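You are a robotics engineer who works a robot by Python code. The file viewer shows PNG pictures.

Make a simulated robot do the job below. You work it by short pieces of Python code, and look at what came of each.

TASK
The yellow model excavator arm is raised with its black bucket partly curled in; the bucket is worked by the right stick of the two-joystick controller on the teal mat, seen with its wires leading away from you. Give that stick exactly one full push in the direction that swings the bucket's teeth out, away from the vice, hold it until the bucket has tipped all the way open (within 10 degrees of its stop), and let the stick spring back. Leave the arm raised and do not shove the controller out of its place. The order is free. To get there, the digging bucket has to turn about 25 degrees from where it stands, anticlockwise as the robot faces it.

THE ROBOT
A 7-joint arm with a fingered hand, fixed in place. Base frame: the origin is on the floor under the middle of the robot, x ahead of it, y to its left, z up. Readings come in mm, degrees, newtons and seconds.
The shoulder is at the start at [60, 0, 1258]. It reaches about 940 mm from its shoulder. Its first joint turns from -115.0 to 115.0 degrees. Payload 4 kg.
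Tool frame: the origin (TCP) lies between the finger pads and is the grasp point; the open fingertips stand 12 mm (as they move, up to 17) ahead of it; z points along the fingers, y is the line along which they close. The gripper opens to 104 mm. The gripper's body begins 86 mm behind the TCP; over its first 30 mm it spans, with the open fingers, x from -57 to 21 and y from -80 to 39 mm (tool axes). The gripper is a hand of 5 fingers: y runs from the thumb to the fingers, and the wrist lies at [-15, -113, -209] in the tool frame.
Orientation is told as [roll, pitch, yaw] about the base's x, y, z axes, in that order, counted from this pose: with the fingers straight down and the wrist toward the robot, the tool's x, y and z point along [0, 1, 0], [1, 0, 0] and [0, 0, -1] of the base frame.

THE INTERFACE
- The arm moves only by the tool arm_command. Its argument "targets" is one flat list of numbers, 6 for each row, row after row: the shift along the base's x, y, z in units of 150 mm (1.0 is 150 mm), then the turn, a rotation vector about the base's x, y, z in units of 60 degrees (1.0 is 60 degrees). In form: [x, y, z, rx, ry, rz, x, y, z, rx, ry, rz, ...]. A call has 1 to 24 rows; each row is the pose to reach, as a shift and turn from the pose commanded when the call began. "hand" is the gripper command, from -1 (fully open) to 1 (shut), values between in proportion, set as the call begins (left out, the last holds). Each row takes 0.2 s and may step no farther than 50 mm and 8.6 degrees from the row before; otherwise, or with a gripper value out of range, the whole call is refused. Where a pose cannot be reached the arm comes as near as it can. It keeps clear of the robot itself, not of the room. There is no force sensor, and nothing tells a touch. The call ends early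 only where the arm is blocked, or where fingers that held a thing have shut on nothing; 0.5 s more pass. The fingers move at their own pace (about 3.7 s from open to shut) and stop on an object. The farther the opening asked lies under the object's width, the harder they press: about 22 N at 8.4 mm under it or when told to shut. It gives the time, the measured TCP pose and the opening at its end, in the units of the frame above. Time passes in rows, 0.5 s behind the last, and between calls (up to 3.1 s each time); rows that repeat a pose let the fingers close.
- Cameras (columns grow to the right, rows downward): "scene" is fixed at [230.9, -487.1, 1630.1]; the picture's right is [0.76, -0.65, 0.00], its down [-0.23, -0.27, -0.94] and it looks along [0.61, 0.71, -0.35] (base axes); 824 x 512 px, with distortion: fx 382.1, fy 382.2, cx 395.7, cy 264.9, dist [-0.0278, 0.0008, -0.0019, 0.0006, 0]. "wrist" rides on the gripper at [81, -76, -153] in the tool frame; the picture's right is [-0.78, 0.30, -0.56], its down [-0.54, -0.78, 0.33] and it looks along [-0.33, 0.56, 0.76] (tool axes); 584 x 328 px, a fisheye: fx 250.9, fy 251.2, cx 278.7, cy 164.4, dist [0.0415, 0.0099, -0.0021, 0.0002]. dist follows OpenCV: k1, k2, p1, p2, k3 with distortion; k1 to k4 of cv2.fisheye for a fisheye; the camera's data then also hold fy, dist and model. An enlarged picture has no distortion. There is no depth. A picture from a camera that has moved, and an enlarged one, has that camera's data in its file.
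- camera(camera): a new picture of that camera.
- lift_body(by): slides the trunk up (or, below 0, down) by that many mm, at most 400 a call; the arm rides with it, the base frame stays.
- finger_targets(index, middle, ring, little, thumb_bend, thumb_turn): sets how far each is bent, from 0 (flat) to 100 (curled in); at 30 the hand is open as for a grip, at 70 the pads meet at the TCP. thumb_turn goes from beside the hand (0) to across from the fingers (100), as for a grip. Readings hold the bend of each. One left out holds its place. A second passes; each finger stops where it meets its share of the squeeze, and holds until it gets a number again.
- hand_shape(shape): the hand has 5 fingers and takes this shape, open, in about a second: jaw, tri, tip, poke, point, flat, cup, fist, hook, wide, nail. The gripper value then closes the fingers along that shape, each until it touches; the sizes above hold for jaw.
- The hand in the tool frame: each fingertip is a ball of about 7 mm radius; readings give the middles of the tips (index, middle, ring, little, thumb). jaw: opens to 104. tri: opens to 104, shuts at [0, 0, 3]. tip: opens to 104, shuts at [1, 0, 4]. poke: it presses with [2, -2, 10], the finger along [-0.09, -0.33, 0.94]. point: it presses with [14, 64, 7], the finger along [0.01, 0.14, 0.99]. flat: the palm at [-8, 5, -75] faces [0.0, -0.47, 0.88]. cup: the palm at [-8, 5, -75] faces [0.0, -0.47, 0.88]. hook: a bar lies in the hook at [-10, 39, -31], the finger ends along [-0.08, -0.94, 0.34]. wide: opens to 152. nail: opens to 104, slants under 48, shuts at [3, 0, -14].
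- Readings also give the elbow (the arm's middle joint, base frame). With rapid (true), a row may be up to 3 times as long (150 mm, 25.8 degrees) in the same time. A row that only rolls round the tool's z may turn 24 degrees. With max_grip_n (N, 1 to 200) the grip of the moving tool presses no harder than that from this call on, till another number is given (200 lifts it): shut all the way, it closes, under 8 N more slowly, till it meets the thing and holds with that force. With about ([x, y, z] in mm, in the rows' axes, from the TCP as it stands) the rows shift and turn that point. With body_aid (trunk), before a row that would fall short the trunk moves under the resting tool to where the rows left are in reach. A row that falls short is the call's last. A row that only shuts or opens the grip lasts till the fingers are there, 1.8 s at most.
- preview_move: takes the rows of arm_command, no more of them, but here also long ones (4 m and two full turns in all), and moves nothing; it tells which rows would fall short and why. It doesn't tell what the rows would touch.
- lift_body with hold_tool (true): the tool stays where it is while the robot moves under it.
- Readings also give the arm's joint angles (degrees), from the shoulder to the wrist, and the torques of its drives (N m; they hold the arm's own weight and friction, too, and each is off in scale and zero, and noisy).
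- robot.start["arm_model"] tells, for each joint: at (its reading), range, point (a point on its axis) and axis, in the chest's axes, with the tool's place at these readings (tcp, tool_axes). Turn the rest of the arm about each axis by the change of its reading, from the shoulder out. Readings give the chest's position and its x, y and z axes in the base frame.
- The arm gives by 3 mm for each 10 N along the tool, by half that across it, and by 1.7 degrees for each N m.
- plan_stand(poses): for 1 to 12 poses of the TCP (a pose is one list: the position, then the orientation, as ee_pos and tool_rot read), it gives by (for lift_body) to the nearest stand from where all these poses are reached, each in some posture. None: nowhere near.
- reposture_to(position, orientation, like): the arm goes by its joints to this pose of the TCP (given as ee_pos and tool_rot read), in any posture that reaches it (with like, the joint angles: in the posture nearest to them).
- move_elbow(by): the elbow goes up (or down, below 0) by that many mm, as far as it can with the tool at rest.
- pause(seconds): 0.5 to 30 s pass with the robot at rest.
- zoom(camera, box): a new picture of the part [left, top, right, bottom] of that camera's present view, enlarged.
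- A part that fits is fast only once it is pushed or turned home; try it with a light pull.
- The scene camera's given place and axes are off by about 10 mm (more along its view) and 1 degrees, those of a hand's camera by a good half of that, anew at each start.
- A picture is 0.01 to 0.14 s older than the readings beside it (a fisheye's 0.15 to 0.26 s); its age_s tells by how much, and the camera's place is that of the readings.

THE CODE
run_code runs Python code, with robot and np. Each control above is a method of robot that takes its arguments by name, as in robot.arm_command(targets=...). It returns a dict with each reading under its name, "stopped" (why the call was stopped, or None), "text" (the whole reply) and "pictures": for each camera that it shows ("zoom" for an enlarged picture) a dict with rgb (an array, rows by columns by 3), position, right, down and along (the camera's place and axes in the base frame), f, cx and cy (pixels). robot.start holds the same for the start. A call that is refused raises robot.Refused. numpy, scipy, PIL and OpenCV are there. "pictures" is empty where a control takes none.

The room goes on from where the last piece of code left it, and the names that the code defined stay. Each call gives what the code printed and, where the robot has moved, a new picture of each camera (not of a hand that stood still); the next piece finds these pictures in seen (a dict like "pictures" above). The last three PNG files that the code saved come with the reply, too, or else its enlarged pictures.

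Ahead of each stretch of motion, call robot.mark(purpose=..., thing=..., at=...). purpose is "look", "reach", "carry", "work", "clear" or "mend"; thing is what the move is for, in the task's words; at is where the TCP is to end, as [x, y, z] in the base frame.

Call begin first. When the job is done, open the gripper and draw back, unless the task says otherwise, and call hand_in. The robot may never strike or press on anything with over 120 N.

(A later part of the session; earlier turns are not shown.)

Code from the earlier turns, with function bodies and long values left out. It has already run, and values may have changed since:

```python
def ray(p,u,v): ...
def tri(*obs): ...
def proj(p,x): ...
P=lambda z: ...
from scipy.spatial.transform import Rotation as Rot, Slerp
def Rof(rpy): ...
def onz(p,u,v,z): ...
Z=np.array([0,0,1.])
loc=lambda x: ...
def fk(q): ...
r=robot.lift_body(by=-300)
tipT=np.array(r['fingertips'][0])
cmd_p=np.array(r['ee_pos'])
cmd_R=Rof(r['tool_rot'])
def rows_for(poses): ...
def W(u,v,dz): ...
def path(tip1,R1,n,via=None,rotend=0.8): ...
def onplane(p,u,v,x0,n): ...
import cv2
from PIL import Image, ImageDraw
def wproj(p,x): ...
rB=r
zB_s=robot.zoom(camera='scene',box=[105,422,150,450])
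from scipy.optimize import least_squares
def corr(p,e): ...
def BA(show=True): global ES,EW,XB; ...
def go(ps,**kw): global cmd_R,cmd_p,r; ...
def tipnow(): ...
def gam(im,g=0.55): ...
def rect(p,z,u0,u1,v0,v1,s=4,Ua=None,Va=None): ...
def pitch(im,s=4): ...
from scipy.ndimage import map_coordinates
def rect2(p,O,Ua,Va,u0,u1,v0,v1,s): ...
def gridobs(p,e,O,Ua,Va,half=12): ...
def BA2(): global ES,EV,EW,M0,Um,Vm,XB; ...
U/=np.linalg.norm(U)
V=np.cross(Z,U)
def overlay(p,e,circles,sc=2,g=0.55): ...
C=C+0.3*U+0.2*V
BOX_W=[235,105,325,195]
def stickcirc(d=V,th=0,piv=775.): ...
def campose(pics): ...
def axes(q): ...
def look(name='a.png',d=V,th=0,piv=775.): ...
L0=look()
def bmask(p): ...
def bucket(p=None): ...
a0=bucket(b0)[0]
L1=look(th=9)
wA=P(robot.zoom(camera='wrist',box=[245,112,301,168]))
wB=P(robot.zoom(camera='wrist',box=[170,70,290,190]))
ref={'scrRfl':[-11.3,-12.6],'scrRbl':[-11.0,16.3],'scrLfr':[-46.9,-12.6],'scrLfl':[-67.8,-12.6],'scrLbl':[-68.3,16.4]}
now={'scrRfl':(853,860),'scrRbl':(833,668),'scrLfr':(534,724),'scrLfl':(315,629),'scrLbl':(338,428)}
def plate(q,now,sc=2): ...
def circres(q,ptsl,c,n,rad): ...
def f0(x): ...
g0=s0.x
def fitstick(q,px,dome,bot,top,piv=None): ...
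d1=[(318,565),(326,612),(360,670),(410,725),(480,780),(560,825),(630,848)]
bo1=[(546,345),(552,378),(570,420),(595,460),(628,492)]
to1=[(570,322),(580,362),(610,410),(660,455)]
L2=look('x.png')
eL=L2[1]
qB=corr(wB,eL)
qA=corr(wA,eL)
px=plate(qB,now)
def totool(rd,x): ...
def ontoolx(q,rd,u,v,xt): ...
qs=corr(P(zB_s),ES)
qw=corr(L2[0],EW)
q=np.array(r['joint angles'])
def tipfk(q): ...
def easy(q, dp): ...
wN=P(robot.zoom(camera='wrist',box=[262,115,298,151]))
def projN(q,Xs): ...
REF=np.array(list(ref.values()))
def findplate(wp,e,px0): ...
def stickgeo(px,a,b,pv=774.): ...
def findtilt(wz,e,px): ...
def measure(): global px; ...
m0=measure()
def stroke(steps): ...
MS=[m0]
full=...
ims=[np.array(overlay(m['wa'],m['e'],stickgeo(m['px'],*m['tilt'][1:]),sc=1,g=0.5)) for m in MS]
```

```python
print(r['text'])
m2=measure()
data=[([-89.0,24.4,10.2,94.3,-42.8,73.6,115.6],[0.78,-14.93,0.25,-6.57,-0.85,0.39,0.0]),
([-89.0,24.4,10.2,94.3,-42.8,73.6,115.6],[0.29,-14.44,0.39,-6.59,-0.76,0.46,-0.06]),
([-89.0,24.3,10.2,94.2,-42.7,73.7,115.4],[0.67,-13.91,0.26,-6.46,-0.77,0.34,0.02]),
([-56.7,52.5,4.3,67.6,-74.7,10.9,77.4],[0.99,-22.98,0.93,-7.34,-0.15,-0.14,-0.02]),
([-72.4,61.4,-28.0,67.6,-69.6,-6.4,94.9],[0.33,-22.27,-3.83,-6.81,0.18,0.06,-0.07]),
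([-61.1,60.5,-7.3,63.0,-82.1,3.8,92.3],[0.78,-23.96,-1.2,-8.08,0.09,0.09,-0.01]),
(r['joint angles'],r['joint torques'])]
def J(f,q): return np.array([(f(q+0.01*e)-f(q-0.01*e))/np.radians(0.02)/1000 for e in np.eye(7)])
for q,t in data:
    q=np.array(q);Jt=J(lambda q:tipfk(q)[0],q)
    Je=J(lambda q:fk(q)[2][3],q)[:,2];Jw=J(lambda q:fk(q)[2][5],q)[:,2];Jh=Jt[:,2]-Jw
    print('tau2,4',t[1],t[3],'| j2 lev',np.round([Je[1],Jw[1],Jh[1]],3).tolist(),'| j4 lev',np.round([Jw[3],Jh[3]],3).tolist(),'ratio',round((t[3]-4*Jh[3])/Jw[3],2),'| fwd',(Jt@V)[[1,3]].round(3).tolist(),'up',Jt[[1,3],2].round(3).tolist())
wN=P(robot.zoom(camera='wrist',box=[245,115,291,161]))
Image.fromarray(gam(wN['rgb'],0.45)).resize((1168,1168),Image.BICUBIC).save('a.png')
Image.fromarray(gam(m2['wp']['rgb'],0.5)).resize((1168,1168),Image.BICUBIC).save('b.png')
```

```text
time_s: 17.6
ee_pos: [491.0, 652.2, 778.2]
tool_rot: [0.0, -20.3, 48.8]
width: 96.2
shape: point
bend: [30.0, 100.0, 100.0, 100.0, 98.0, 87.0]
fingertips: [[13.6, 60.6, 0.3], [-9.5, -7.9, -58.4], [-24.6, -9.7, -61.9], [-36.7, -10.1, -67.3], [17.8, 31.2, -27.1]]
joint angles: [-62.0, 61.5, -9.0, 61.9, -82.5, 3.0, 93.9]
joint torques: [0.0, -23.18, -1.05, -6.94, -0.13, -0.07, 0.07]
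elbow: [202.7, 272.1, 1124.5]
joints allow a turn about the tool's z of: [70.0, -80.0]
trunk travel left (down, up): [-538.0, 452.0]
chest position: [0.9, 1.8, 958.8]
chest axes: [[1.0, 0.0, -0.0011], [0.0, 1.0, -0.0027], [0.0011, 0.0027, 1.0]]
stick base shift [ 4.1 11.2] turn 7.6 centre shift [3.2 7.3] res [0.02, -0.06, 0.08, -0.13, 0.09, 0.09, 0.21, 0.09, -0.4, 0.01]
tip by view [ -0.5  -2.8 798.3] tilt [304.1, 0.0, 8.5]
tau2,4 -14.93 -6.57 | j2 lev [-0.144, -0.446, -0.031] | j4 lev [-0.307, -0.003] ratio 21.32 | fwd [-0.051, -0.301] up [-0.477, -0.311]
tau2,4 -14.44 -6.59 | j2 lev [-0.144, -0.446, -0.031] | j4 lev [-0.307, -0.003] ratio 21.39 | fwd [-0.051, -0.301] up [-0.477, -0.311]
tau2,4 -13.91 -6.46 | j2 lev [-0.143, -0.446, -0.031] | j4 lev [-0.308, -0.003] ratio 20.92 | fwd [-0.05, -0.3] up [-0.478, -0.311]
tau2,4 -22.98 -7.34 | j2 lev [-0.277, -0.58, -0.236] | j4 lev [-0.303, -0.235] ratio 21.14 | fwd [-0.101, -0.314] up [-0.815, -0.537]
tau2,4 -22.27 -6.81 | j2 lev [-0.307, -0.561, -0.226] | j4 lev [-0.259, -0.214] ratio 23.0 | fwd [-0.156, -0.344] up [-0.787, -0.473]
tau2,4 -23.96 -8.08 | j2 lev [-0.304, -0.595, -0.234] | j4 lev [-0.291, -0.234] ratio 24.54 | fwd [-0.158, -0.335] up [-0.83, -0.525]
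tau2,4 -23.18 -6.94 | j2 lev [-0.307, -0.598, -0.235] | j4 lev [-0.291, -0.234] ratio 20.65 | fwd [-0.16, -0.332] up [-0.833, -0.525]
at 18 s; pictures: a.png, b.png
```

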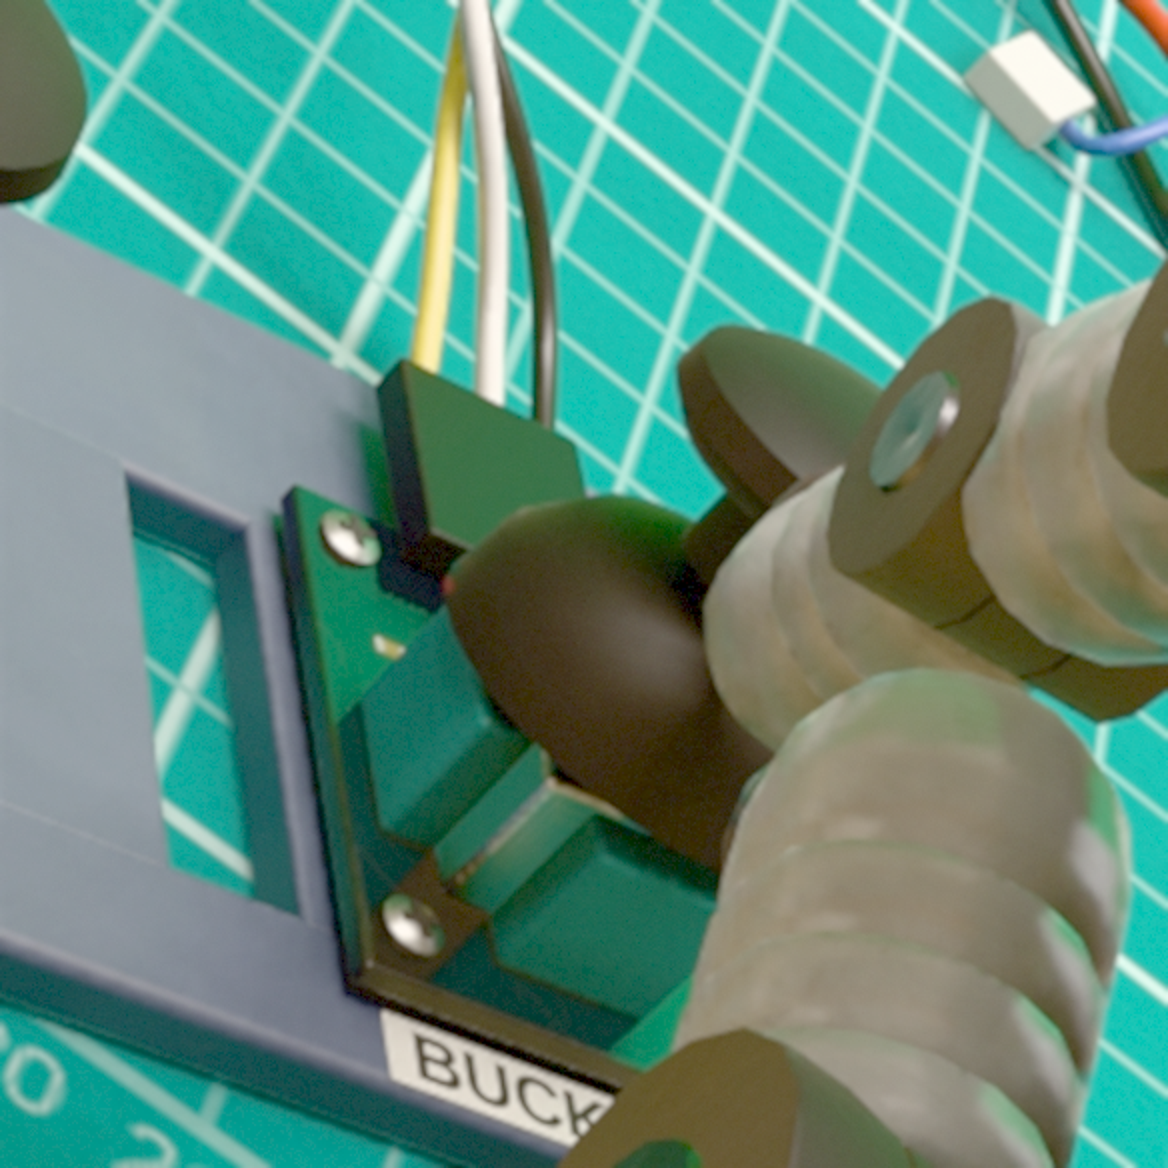

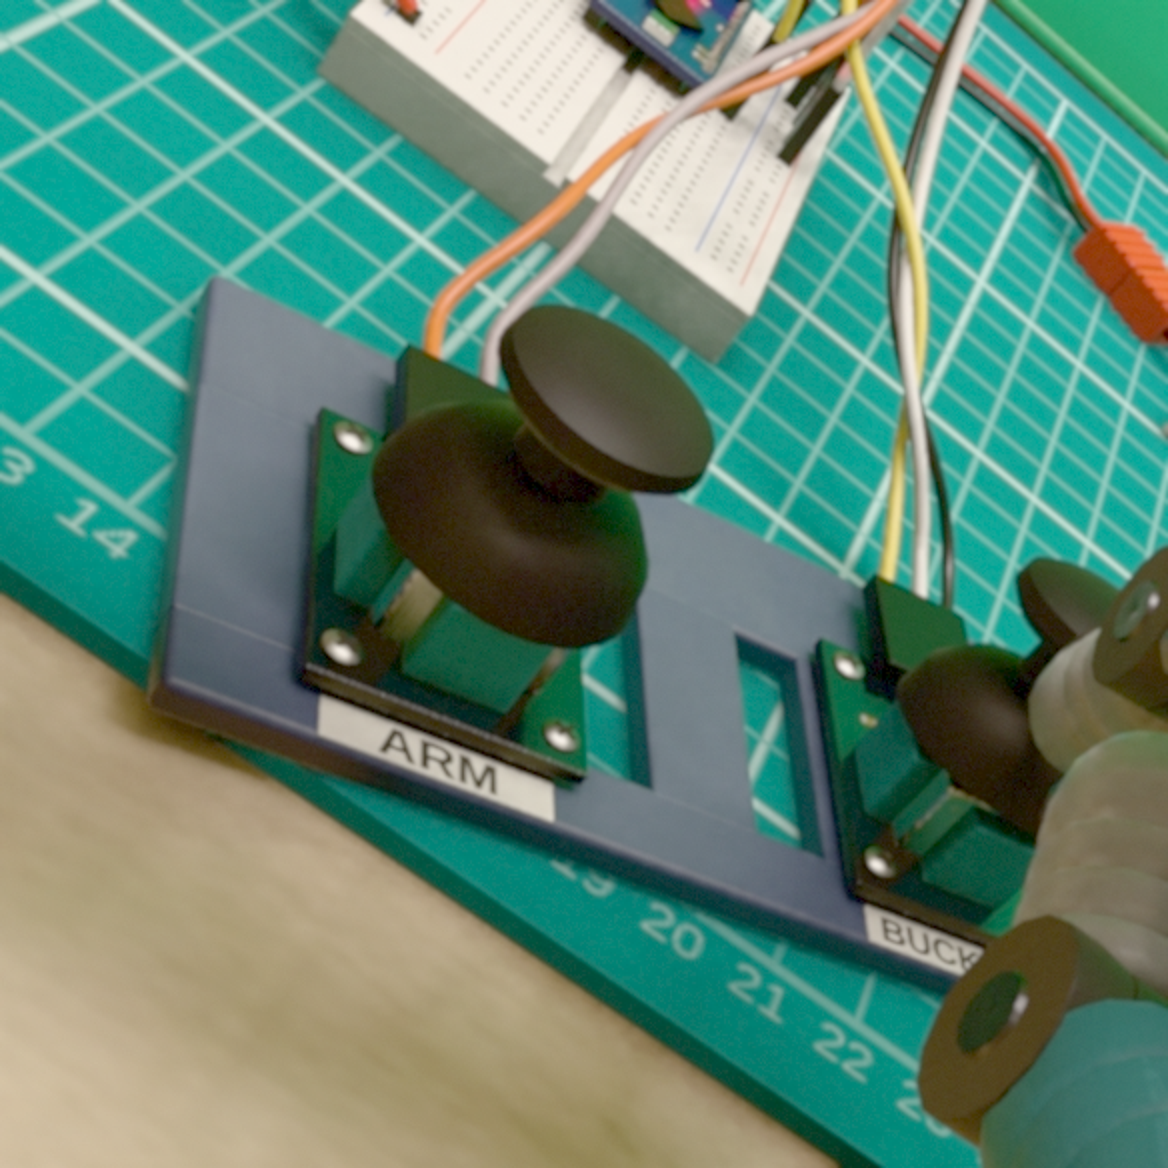

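```python
def prep(p): 
    return cv2.resize(gam(p['rgb'],0.45),None,fx=3,fy=3,interpolation=cv2.INTER_CUBIC)
S=[('L1',L1[0]),('m0',m0['wz']),('m1',MS[1]['wz']),('m2',m2['wz'])]
def cen(p,c):
    yy,xx=np.mgrid[:584,:584];c=np.array(c,float)
    for it in range(6):
        w_=np.clip(p['rgb'][...,0].astype(float)-50,0,20)*(np.hypot(xx-c[0],yy-c[1])<16)
        c=np.array([(w_*xx).sum(),(w_*yy).sum()])/w_.sum()
    return c
A0=np.array([cen(m0['wz'],(133,338)),cen(m0['wz'],(120,201))])
ims=[]
for nm,p in S:
    A=np.array([cen(p,(136,338)),cen(p,(121,200))]);print(nm,A.ravel(),p['age_s'])
    a=complex(*(A0[1]-A0[0]))/complex(*(A[1]-A[0]));t=complex(*A0[0])-a*complex(*A[0])
    Mx=np.array([[a.real,-a.imag,3*t.real],[a.imag,a.real,3*t.imag]])
    Mx=np.array([[1,0,3*(A0-A).mean(0)[0]],[0,1,3*(A0-A).mean(0)[1]]])
    im=cv2.warpAffine(prep(p),Mx,(1752,1752))[330:1130,270:1170].copy()
    for k in range(0,900,100): im[:,k]=255
    for k in range(0,800,100): im[k]=255
    ims.append(im)
Image.fromarray(np.vstack([np.hstack(ims[:2]),np.hstack(ims[2:])])).save('a.png')
```

```text
L1 [130.3 339.  118.8 201.7] 0.241
m0 [130.2 340.7 118.3 203.8] 0.24
m1 [145.  338.9 124.7 197.8] 0.259
m2 [149.5 342.4 128.8 201.6] 0.242
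at 18 s; pictures: a.png
```

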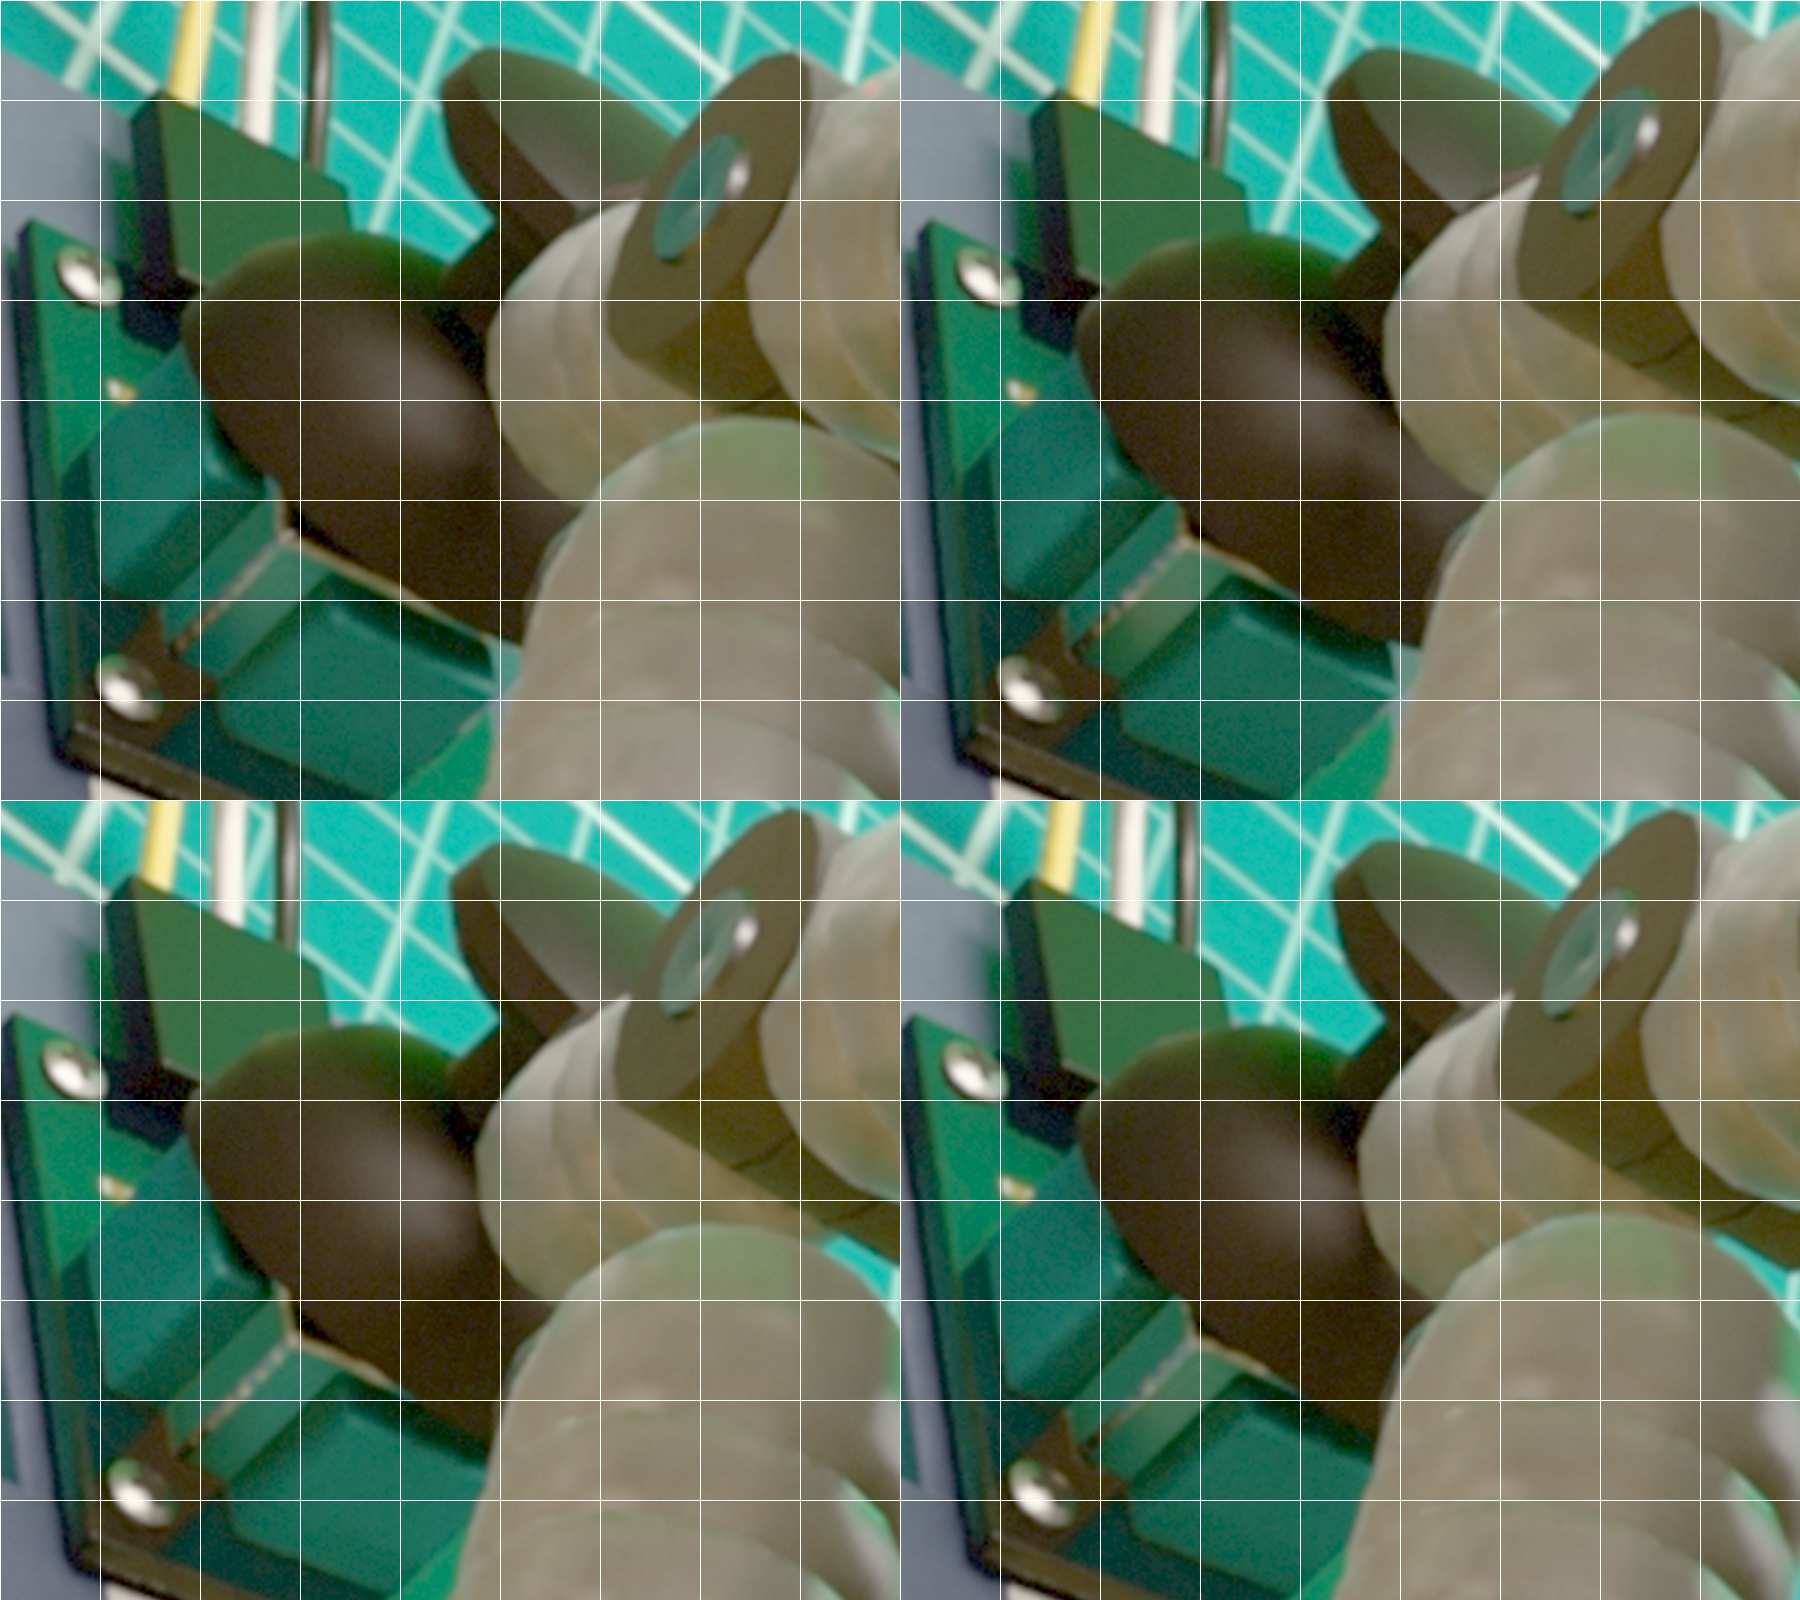

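```python
qA=corr(m0['wa'],m0['e']);p_=m0['px']
def ploc(x,p_):
    a=loc(x);c,s=np.cos(p_[2]),np.sin(p_[2]);b=(a[:2]-p_[:2])@np.array([[c,-s],[s,c]]);return np.array([*b,a[2]])
for zb in (766.5,767,767.5):
    bt=onz(qA,318/2,853/2,zb)
    zs=np.arange(770,785,.05);zt=zs[np.argmin([np.linalg.norm(proj(qA,[bt[0],bt[1],z])-[413/2,748/2]) for z in zs])]
    print(ploc(bt,p_),zt)
print('pcb corner',ploc(onz(qA,218/2,930/2,767),p_),ploc(onz(qA,184/2,458/2,767),p_))
wL=P(robot.zoom(camera='wrist',box=[192,94,242,144]))
wD=P(robot.zoom(camera='wrist',box=[248,122,280,154]))
Image.fromarray(gam(wL['rgb'],0.4)).resize((1168,1168),Image.BICUBIC).save('a.png')
# draw the housing's top square on the pushed stick
p2=m2['px'];c,s=np.cos(p2[2]),np.sin(p2[2]);U2=c*U+s*V;V2=np.cross(Z,U2);O=np.array([C[0],C[1],0])+p2[0]*U+p2[1]*V
im=overlay(wD,m2['e'],stickgeo(p2,0,9),g=0.4);d=ImageDraw.Draw(im);qD=corr(wD,m2['e'])
bt=ploc(onz(qA,318/2,853/2,767),p_)
for a,b in ((1,1),(1,-1),(-1,1),(-1,-1)):
    u,v=proj(qD,O+a*bt[0]*U2+b*bt[1]*V2+(zt-.5)*Z)*2;d.ellipse([u-3,v-3,u+3,v+3],outline='magenta')
im.save('b.png')
```

```text
[ -5.7  -5.2 766.5] 775.3499999999951
[ -6.1  -5.8 767. ] 775.8499999999947
[ -6.5  -6.4 767.5] 776.2999999999943
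pcb corner [-13.3 -14.7 767. ] [-12.5  21.8 767. ]
at 18 s; pictures: a.png, b.png
```

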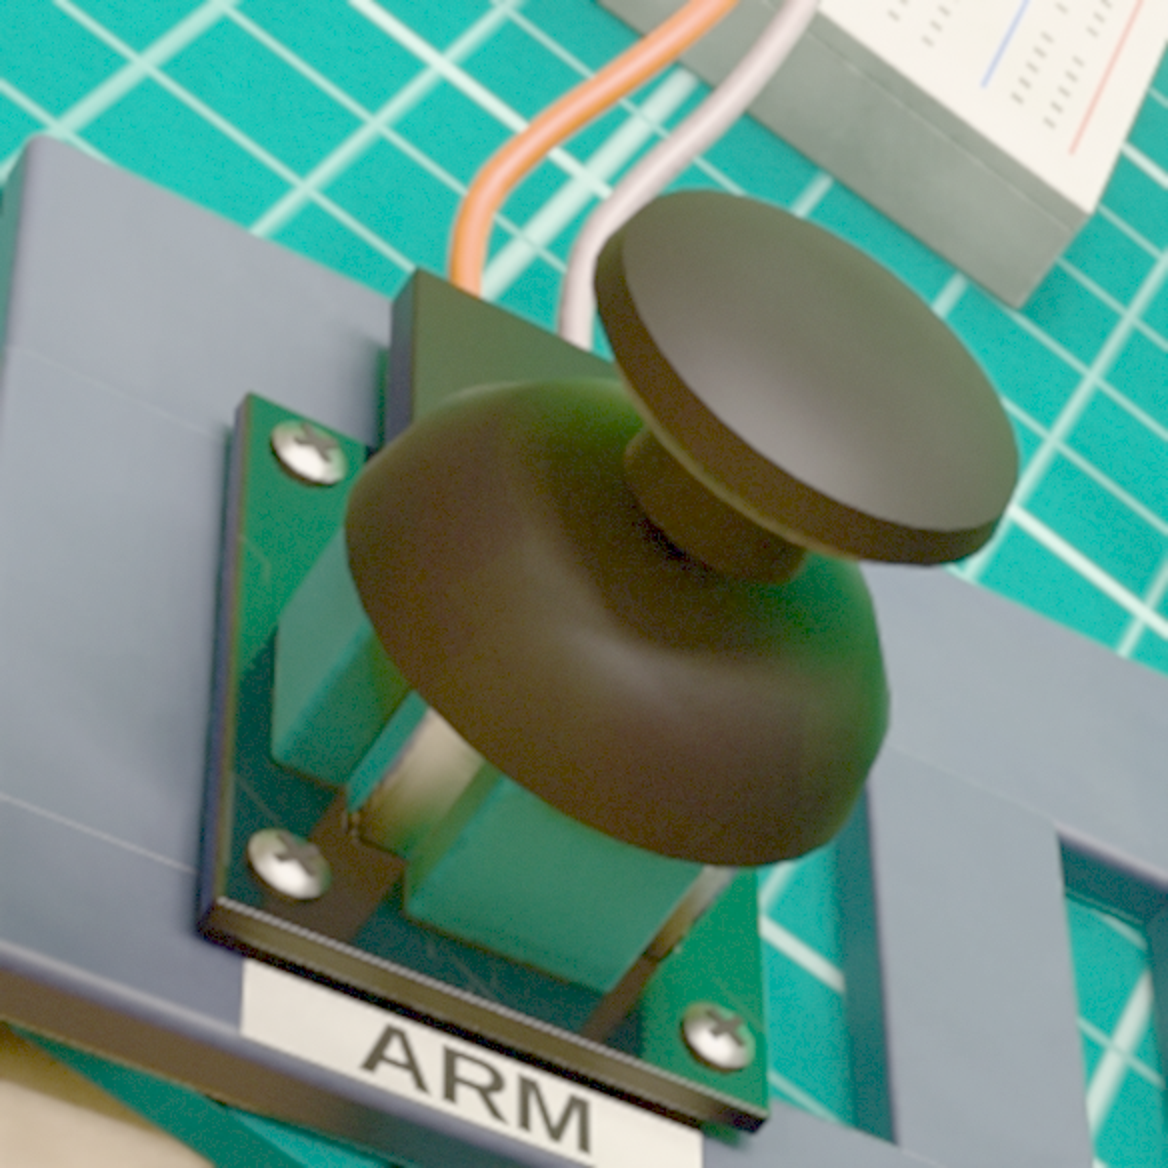

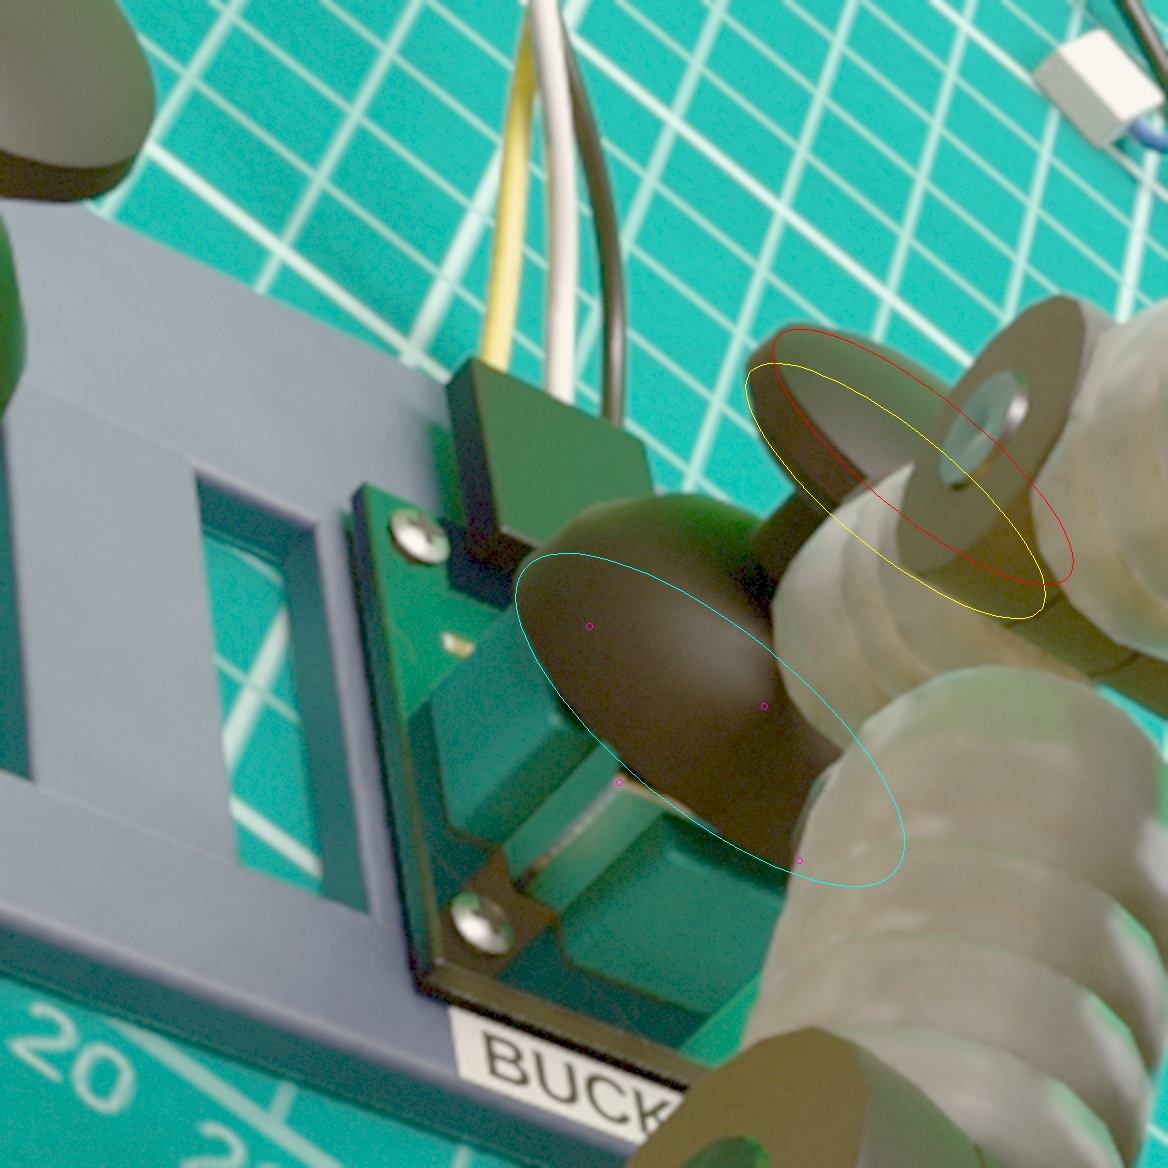

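```python
def stroke3(steps):
    tip0=cmd_p+cmd_R@tipT;q=np.array(r['joint angles']);ps=[]
    for du,dv,dz in steps:
        dp=du*U+dv*V+dz*Z;R=easy(q,dp)[0]@cmd_R;ps.append((tip0+dp-R@tipT,R))
    return ps
def rel(m):
    a=ploc(m['tv'],m['px']);t=np.radians(m['tilt'][2]);ev=-9.7*np.cos(t)+22.2*np.sin(t);ez=774+22.2*np.cos(t)+9.7*np.sin(t)
    print('tip in plate frame',a,'behind edge',round(ev-a[1],1),'above edge',round(a[2]-ez,1))
def show(ms):
    ims=[np.array(overlay(m['wa'],m['e'],stickgeo(m['px'],*m['tilt'][1:]),sc=2,g=0.45)) for m in ms]
    for im,n in zip(ims[-3:],'abc'): Image.fromarray(im).save(n+'.png')
rel(m2)
ps=stroke3([(2.5,0.4,2.2),(4.8,1.9,3.5),(5.5,4.0,4.2)])
robot.mark(purpose='work',thing='right stick of the two-joystick controller',at=[float(v) for v in ps[-1][0]])
go(ps);print(r['joint angles'],r['joint torques'],r['bend'],r['width'])
m3=measure();rel(m3);show([m3])
```

```text
tip in plate frame [ -6.5 -13.3 798.3] behind edge 7.0 above edge 0.9
t 18.9 stopped None ee [496.8, 652.9, 782.6] [0.1, -20.8, 48.9] err [-1.  -1.1 -0.3] tip [  5.2   3.4 804.4] [13.3, 63.1, 0.7]
[-60.5, 61.6, -7.1, 61.0, -81.9, 3.5, 91.6] [-0.13, -22.92, -0.93, -7.54, -0.12, 0.02, -0.07] [28.0, 100.0, 100.0, 100.0, 98.0, 87.0] 0.1
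stick base shift [ 5.1 14.2] turn 9.7 centre shift [4.  9.2] res [0.02, -0.05, 0.12, -0.1, 0.04, 0.08, 0.22, 0.07, -0.4, 0.0]
tip by view [  5.6   2.1 803.8] tilt [297.1, 2.0, 4.5]
tip in plate frame [ -1.5 -12.  803.8] behind edge 4.0 above edge 6.9
at 19 s; pictures: scene, wrist, a.png
```

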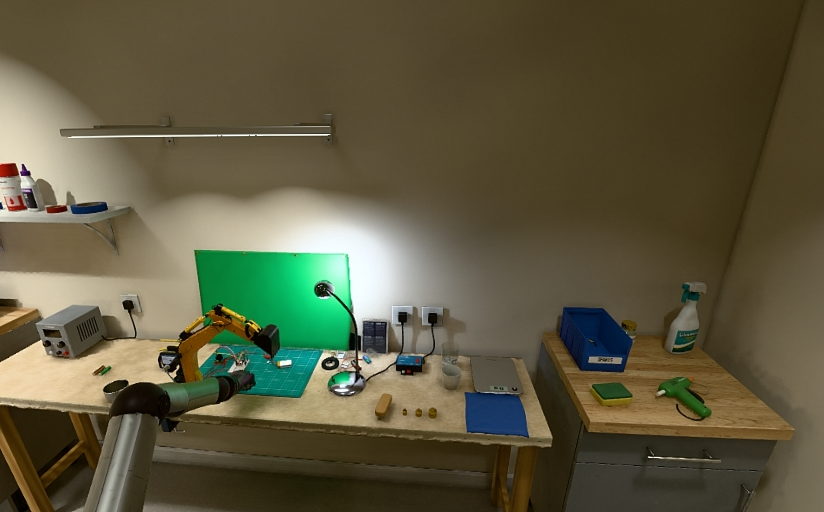

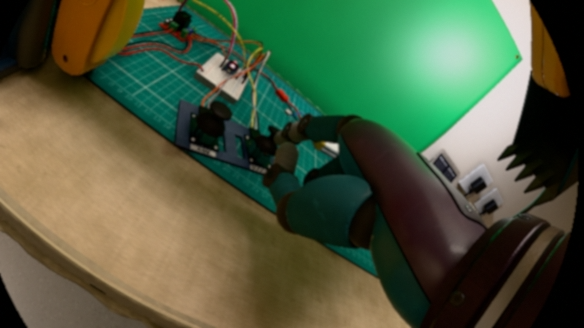

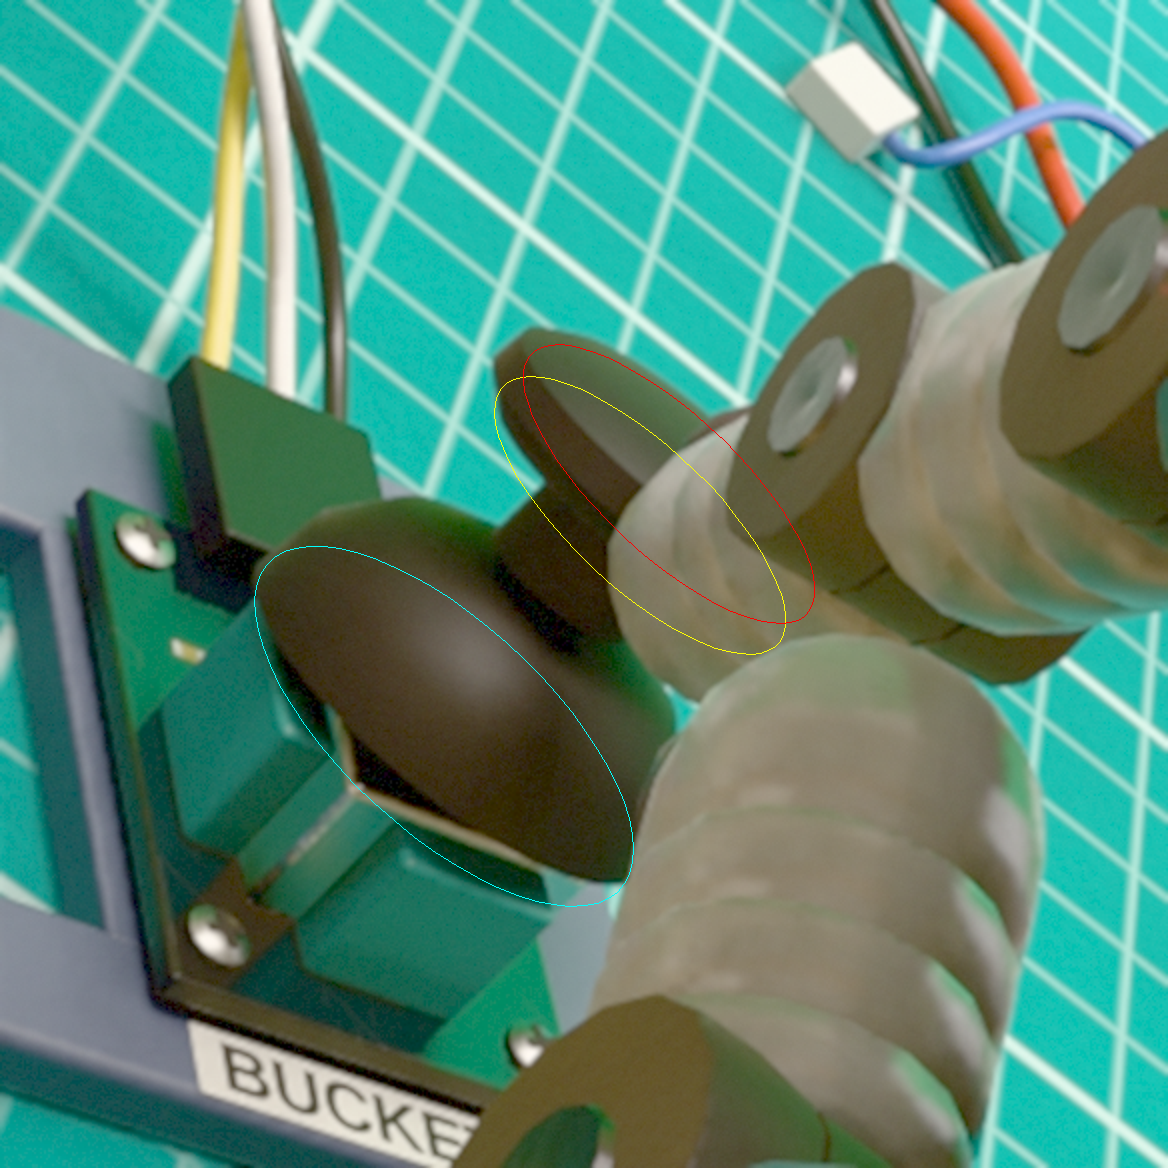

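```python
d3=[(254,580),(270,625),(305,675),(355,735),(410,785),(480,835),(550,870),(610,882)];bo3=[(495,375),(502,405),(520,445),(545,480)];to3=[(520,340),(535,385),(565,430),(620,490)]
q3=corr(m3['wa'],m3['e'])
fitstick(q3,m3['px'],d3,bo3,to3);g=fitstick(q3,m3['px'],d3,bo3,to3,772);fitstick(q3,m3['px'],d3,bo3,to3,774)
overlay(m3['wa'],m3['e'],g+[(m3['tv'],None,7,'white')],g=0.45).save('a.png')
m4=measure()
overlay(m4['wa'],m4['e'],[],g=0.45).save('b.png')
overlay(m4['wp'],m4['e'],[],g=0.5).save('c.png')
```

```text
tilt right, forward, pivot [  3.2   9.  765.2] rms 3.6887708102122643
tilt right, forward, pivot [  4.   11.2 778. ] rms 4.311249696738312
tilt right, forward, pivot [  4.2  12.  778. ] rms 4.77466443256391
stick base shift [ 5.2 14.2] turn 9.7 centre shift [4.  9.3] res [0.03, -0.05, 0.13, -0.09, 0.06, 0.07, 0.18, 0.08, -0.41, -0.01]
tip by view [  5.7   2.2 803.8] tilt [327.7, 2.0, 3.5]
at 19 s; pictures: a.png, b.png, c.png
```

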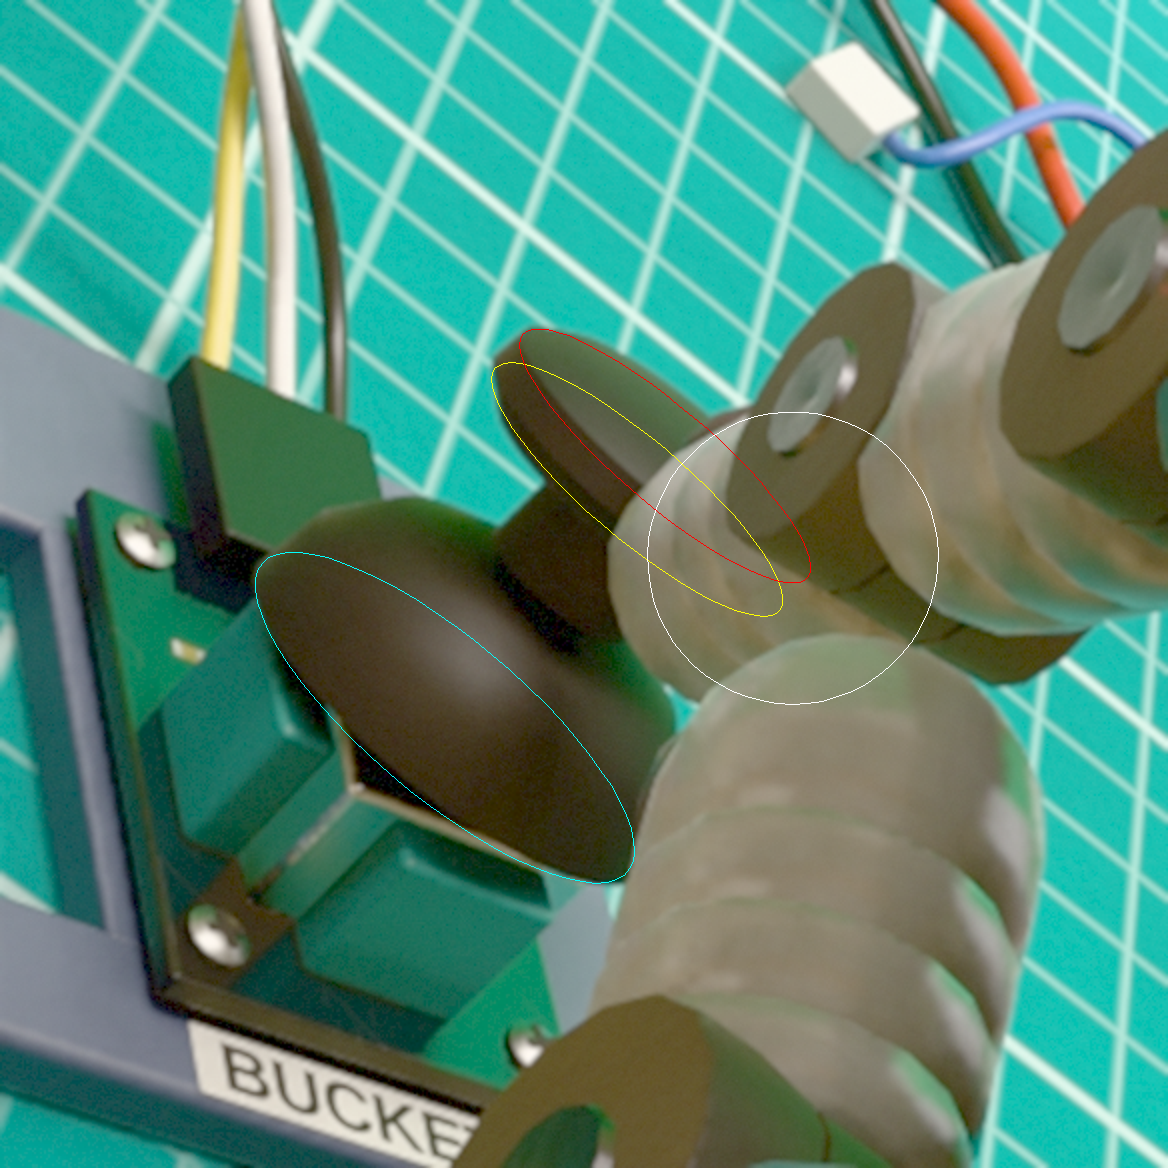

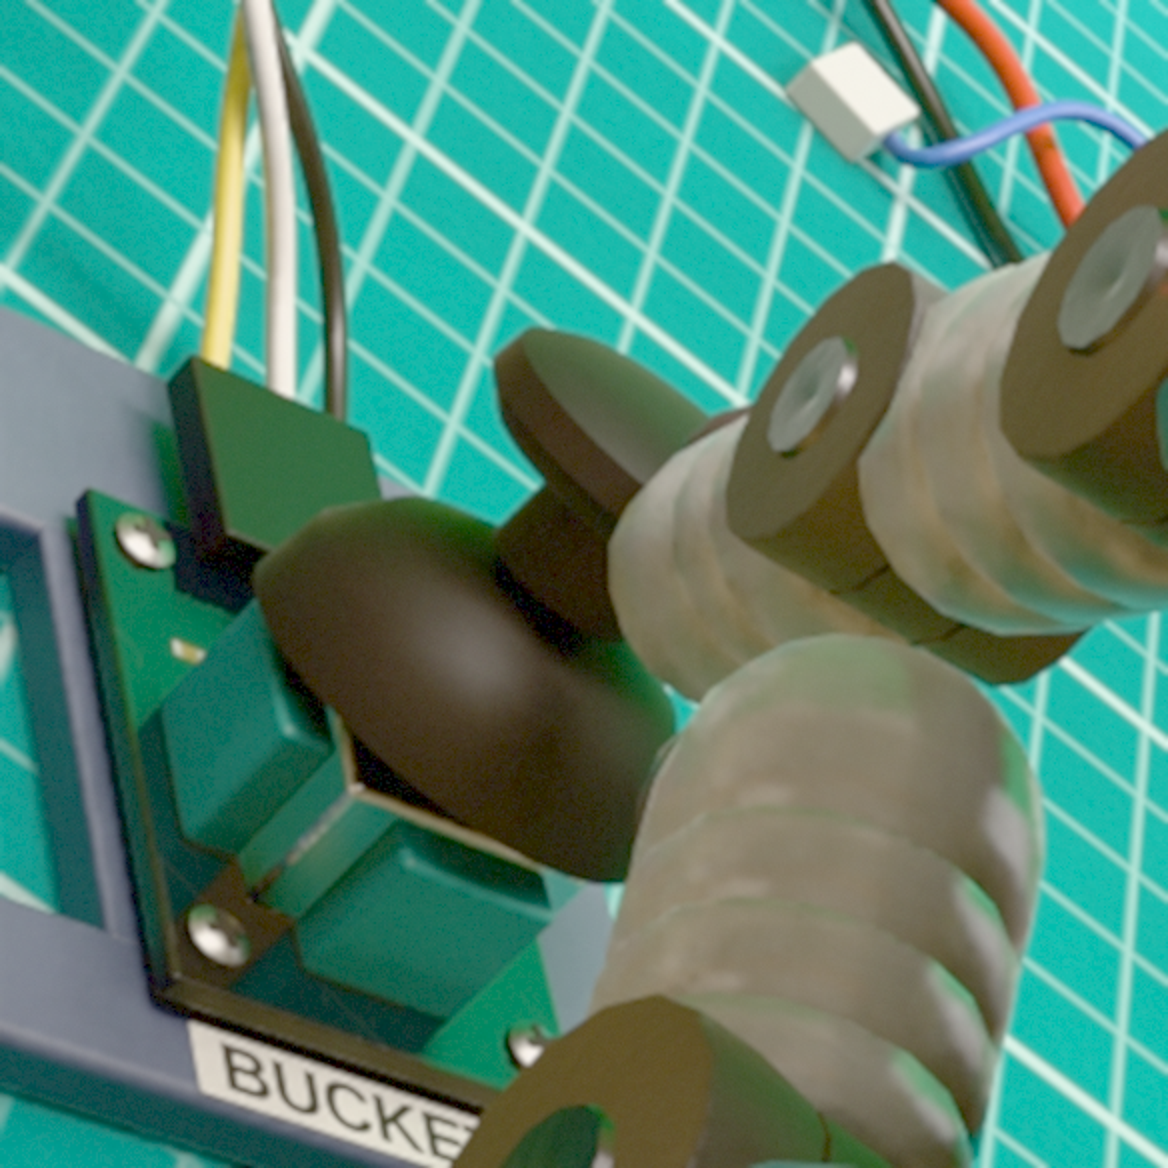

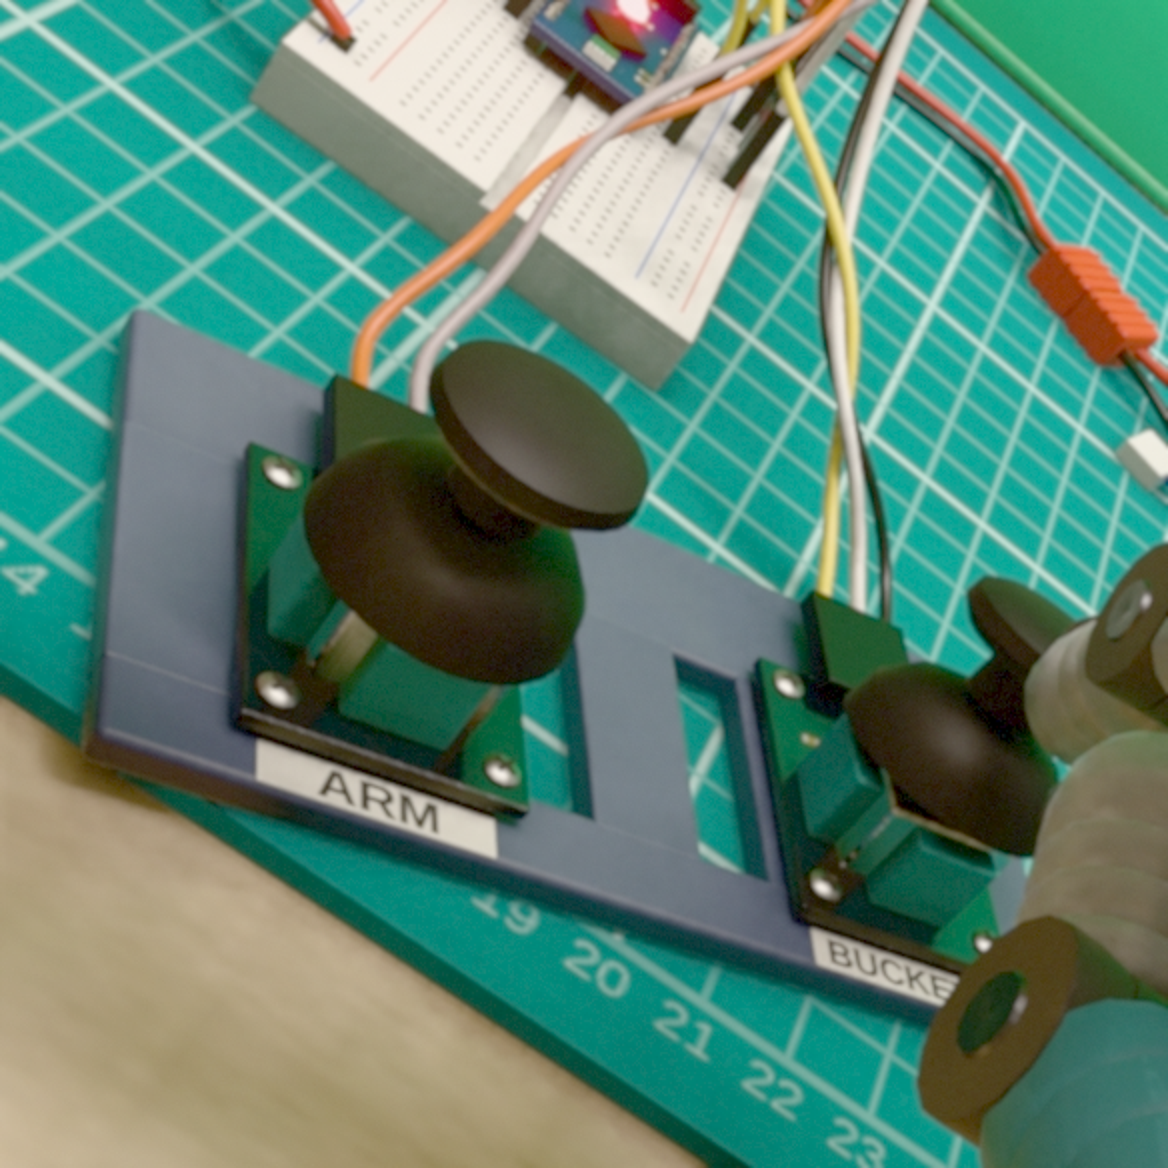

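```python
def ballw(m,uv,dl):
    q=corr(m['wa'],m['e']);o,d=ray(q,uv[0]/2,uv[1]/2);return o+d*(D0+dl)
q0=corr(m4['wa'],EW);D0=np.linalg.norm(np.array(r['ee_pos'])+Rof(r['tool_rot'])@np.array([14,63,0.])-q0['position']);print(D0,m4['wa']['f'],2*m4['wa']['f']/D0)
for dl in (-1,0,1,2,3):
    print('dl',dl)
    for nm,m,uv,tl in (('m0',m0,(743,565),(-0.5,9.3)),('m2',m2,(762,585),(-0.5,8.6)),('m4',m4,(753,563),(4,11.2))):
        b=ballw(m,uv,dl);c,n,_,_=stickgeo(m['px'],*tl,772)[2];d=b-c;h=d@n;rad=np.linalg.norm(d-h*n)-9.7
        print('  ',nm,ploc(b,m['px']),'out',round(rad,1),'above rim top',round(h,1),'dist',round(np.hypot(rad,max(h,0)),1))
ims=[cv2.resize(gam(m['wa']['rgb'],0.4)[130:380,220:470],None,fx=3,fy=3,interpolation=cv2.INTER_CUBIC) for m in (m0,m2,m4)]
Image.fromarray(np.hstack(ims)).save('a.png')
Image.fromarray(gam(P(zB_s)['rgb'],0.6)[150:430,280:620]).resize((1020,840),Image.BICUBIC).save('b.png')
Image.fromarray(gam(P(robot.zoom(camera='scene',box=[225,368,270,398]))['rgb'])).save('c.png')
```

```text
210.2860307676345 2178.6 20.72034925046778
dl -1
   m0 [ -6.1 -14.2 800.5] out 9.8 above rim top 1.7 dist 10.0
   m2 [ -6.6 -14.  798.2] out 9.2 above rim top -0.4 dist 9.2
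   m4 [ -3.8 -12.9 803.2] out 9.9 above rim top 3.6 dist 10.5
dl 0
   m0 [ -5.5 -13.5 800.1] out 8.9 above rim top 1.3 dist 9.0
   m2 [ -6.  -13.3 797.7] out 8.3 above rim top -0.7 dist 8.3
   m4 [ -3.3 -12.2 802.8] out 9.0 above rim top 3.3 dist 9.6
dl 1
   m0 [ -5.  -12.8 799.6] out 8.0 above rim top 1.0 dist 8.1
   m2 [ -5.5 -12.6 797.3] out 7.4 above rim top -1.1 dist 7.4
   m4 [ -2.7 -11.5 802.3] out 8.1 above rim top 3.0 dist 8.6
dl 2
   m0 [ -4.5 -12.  799.1] out 7.1 above rim top 0.6 dist 7.2
   m2 [ -4.9 -11.9 796.8] out 6.5 above rim top -1.4 dist 6.5
   m4 [ -2.1 -10.8 801.9] out 7.2 above rim top 2.8 dist 7.7
dl 3
   m0 [ -4.  -11.3 798.7] out 6.2 above rim top 0.3 dist 6.3
   m2 [ -4.4 -11.2 796.4] out 5.6 above rim top -1.8 dist 5.6
   m4 [ -1.5 -10.1 801.5] out 6.3 above rim top 2.5 dist 6.8
at 19 s; pictures: b.png, c.png
```

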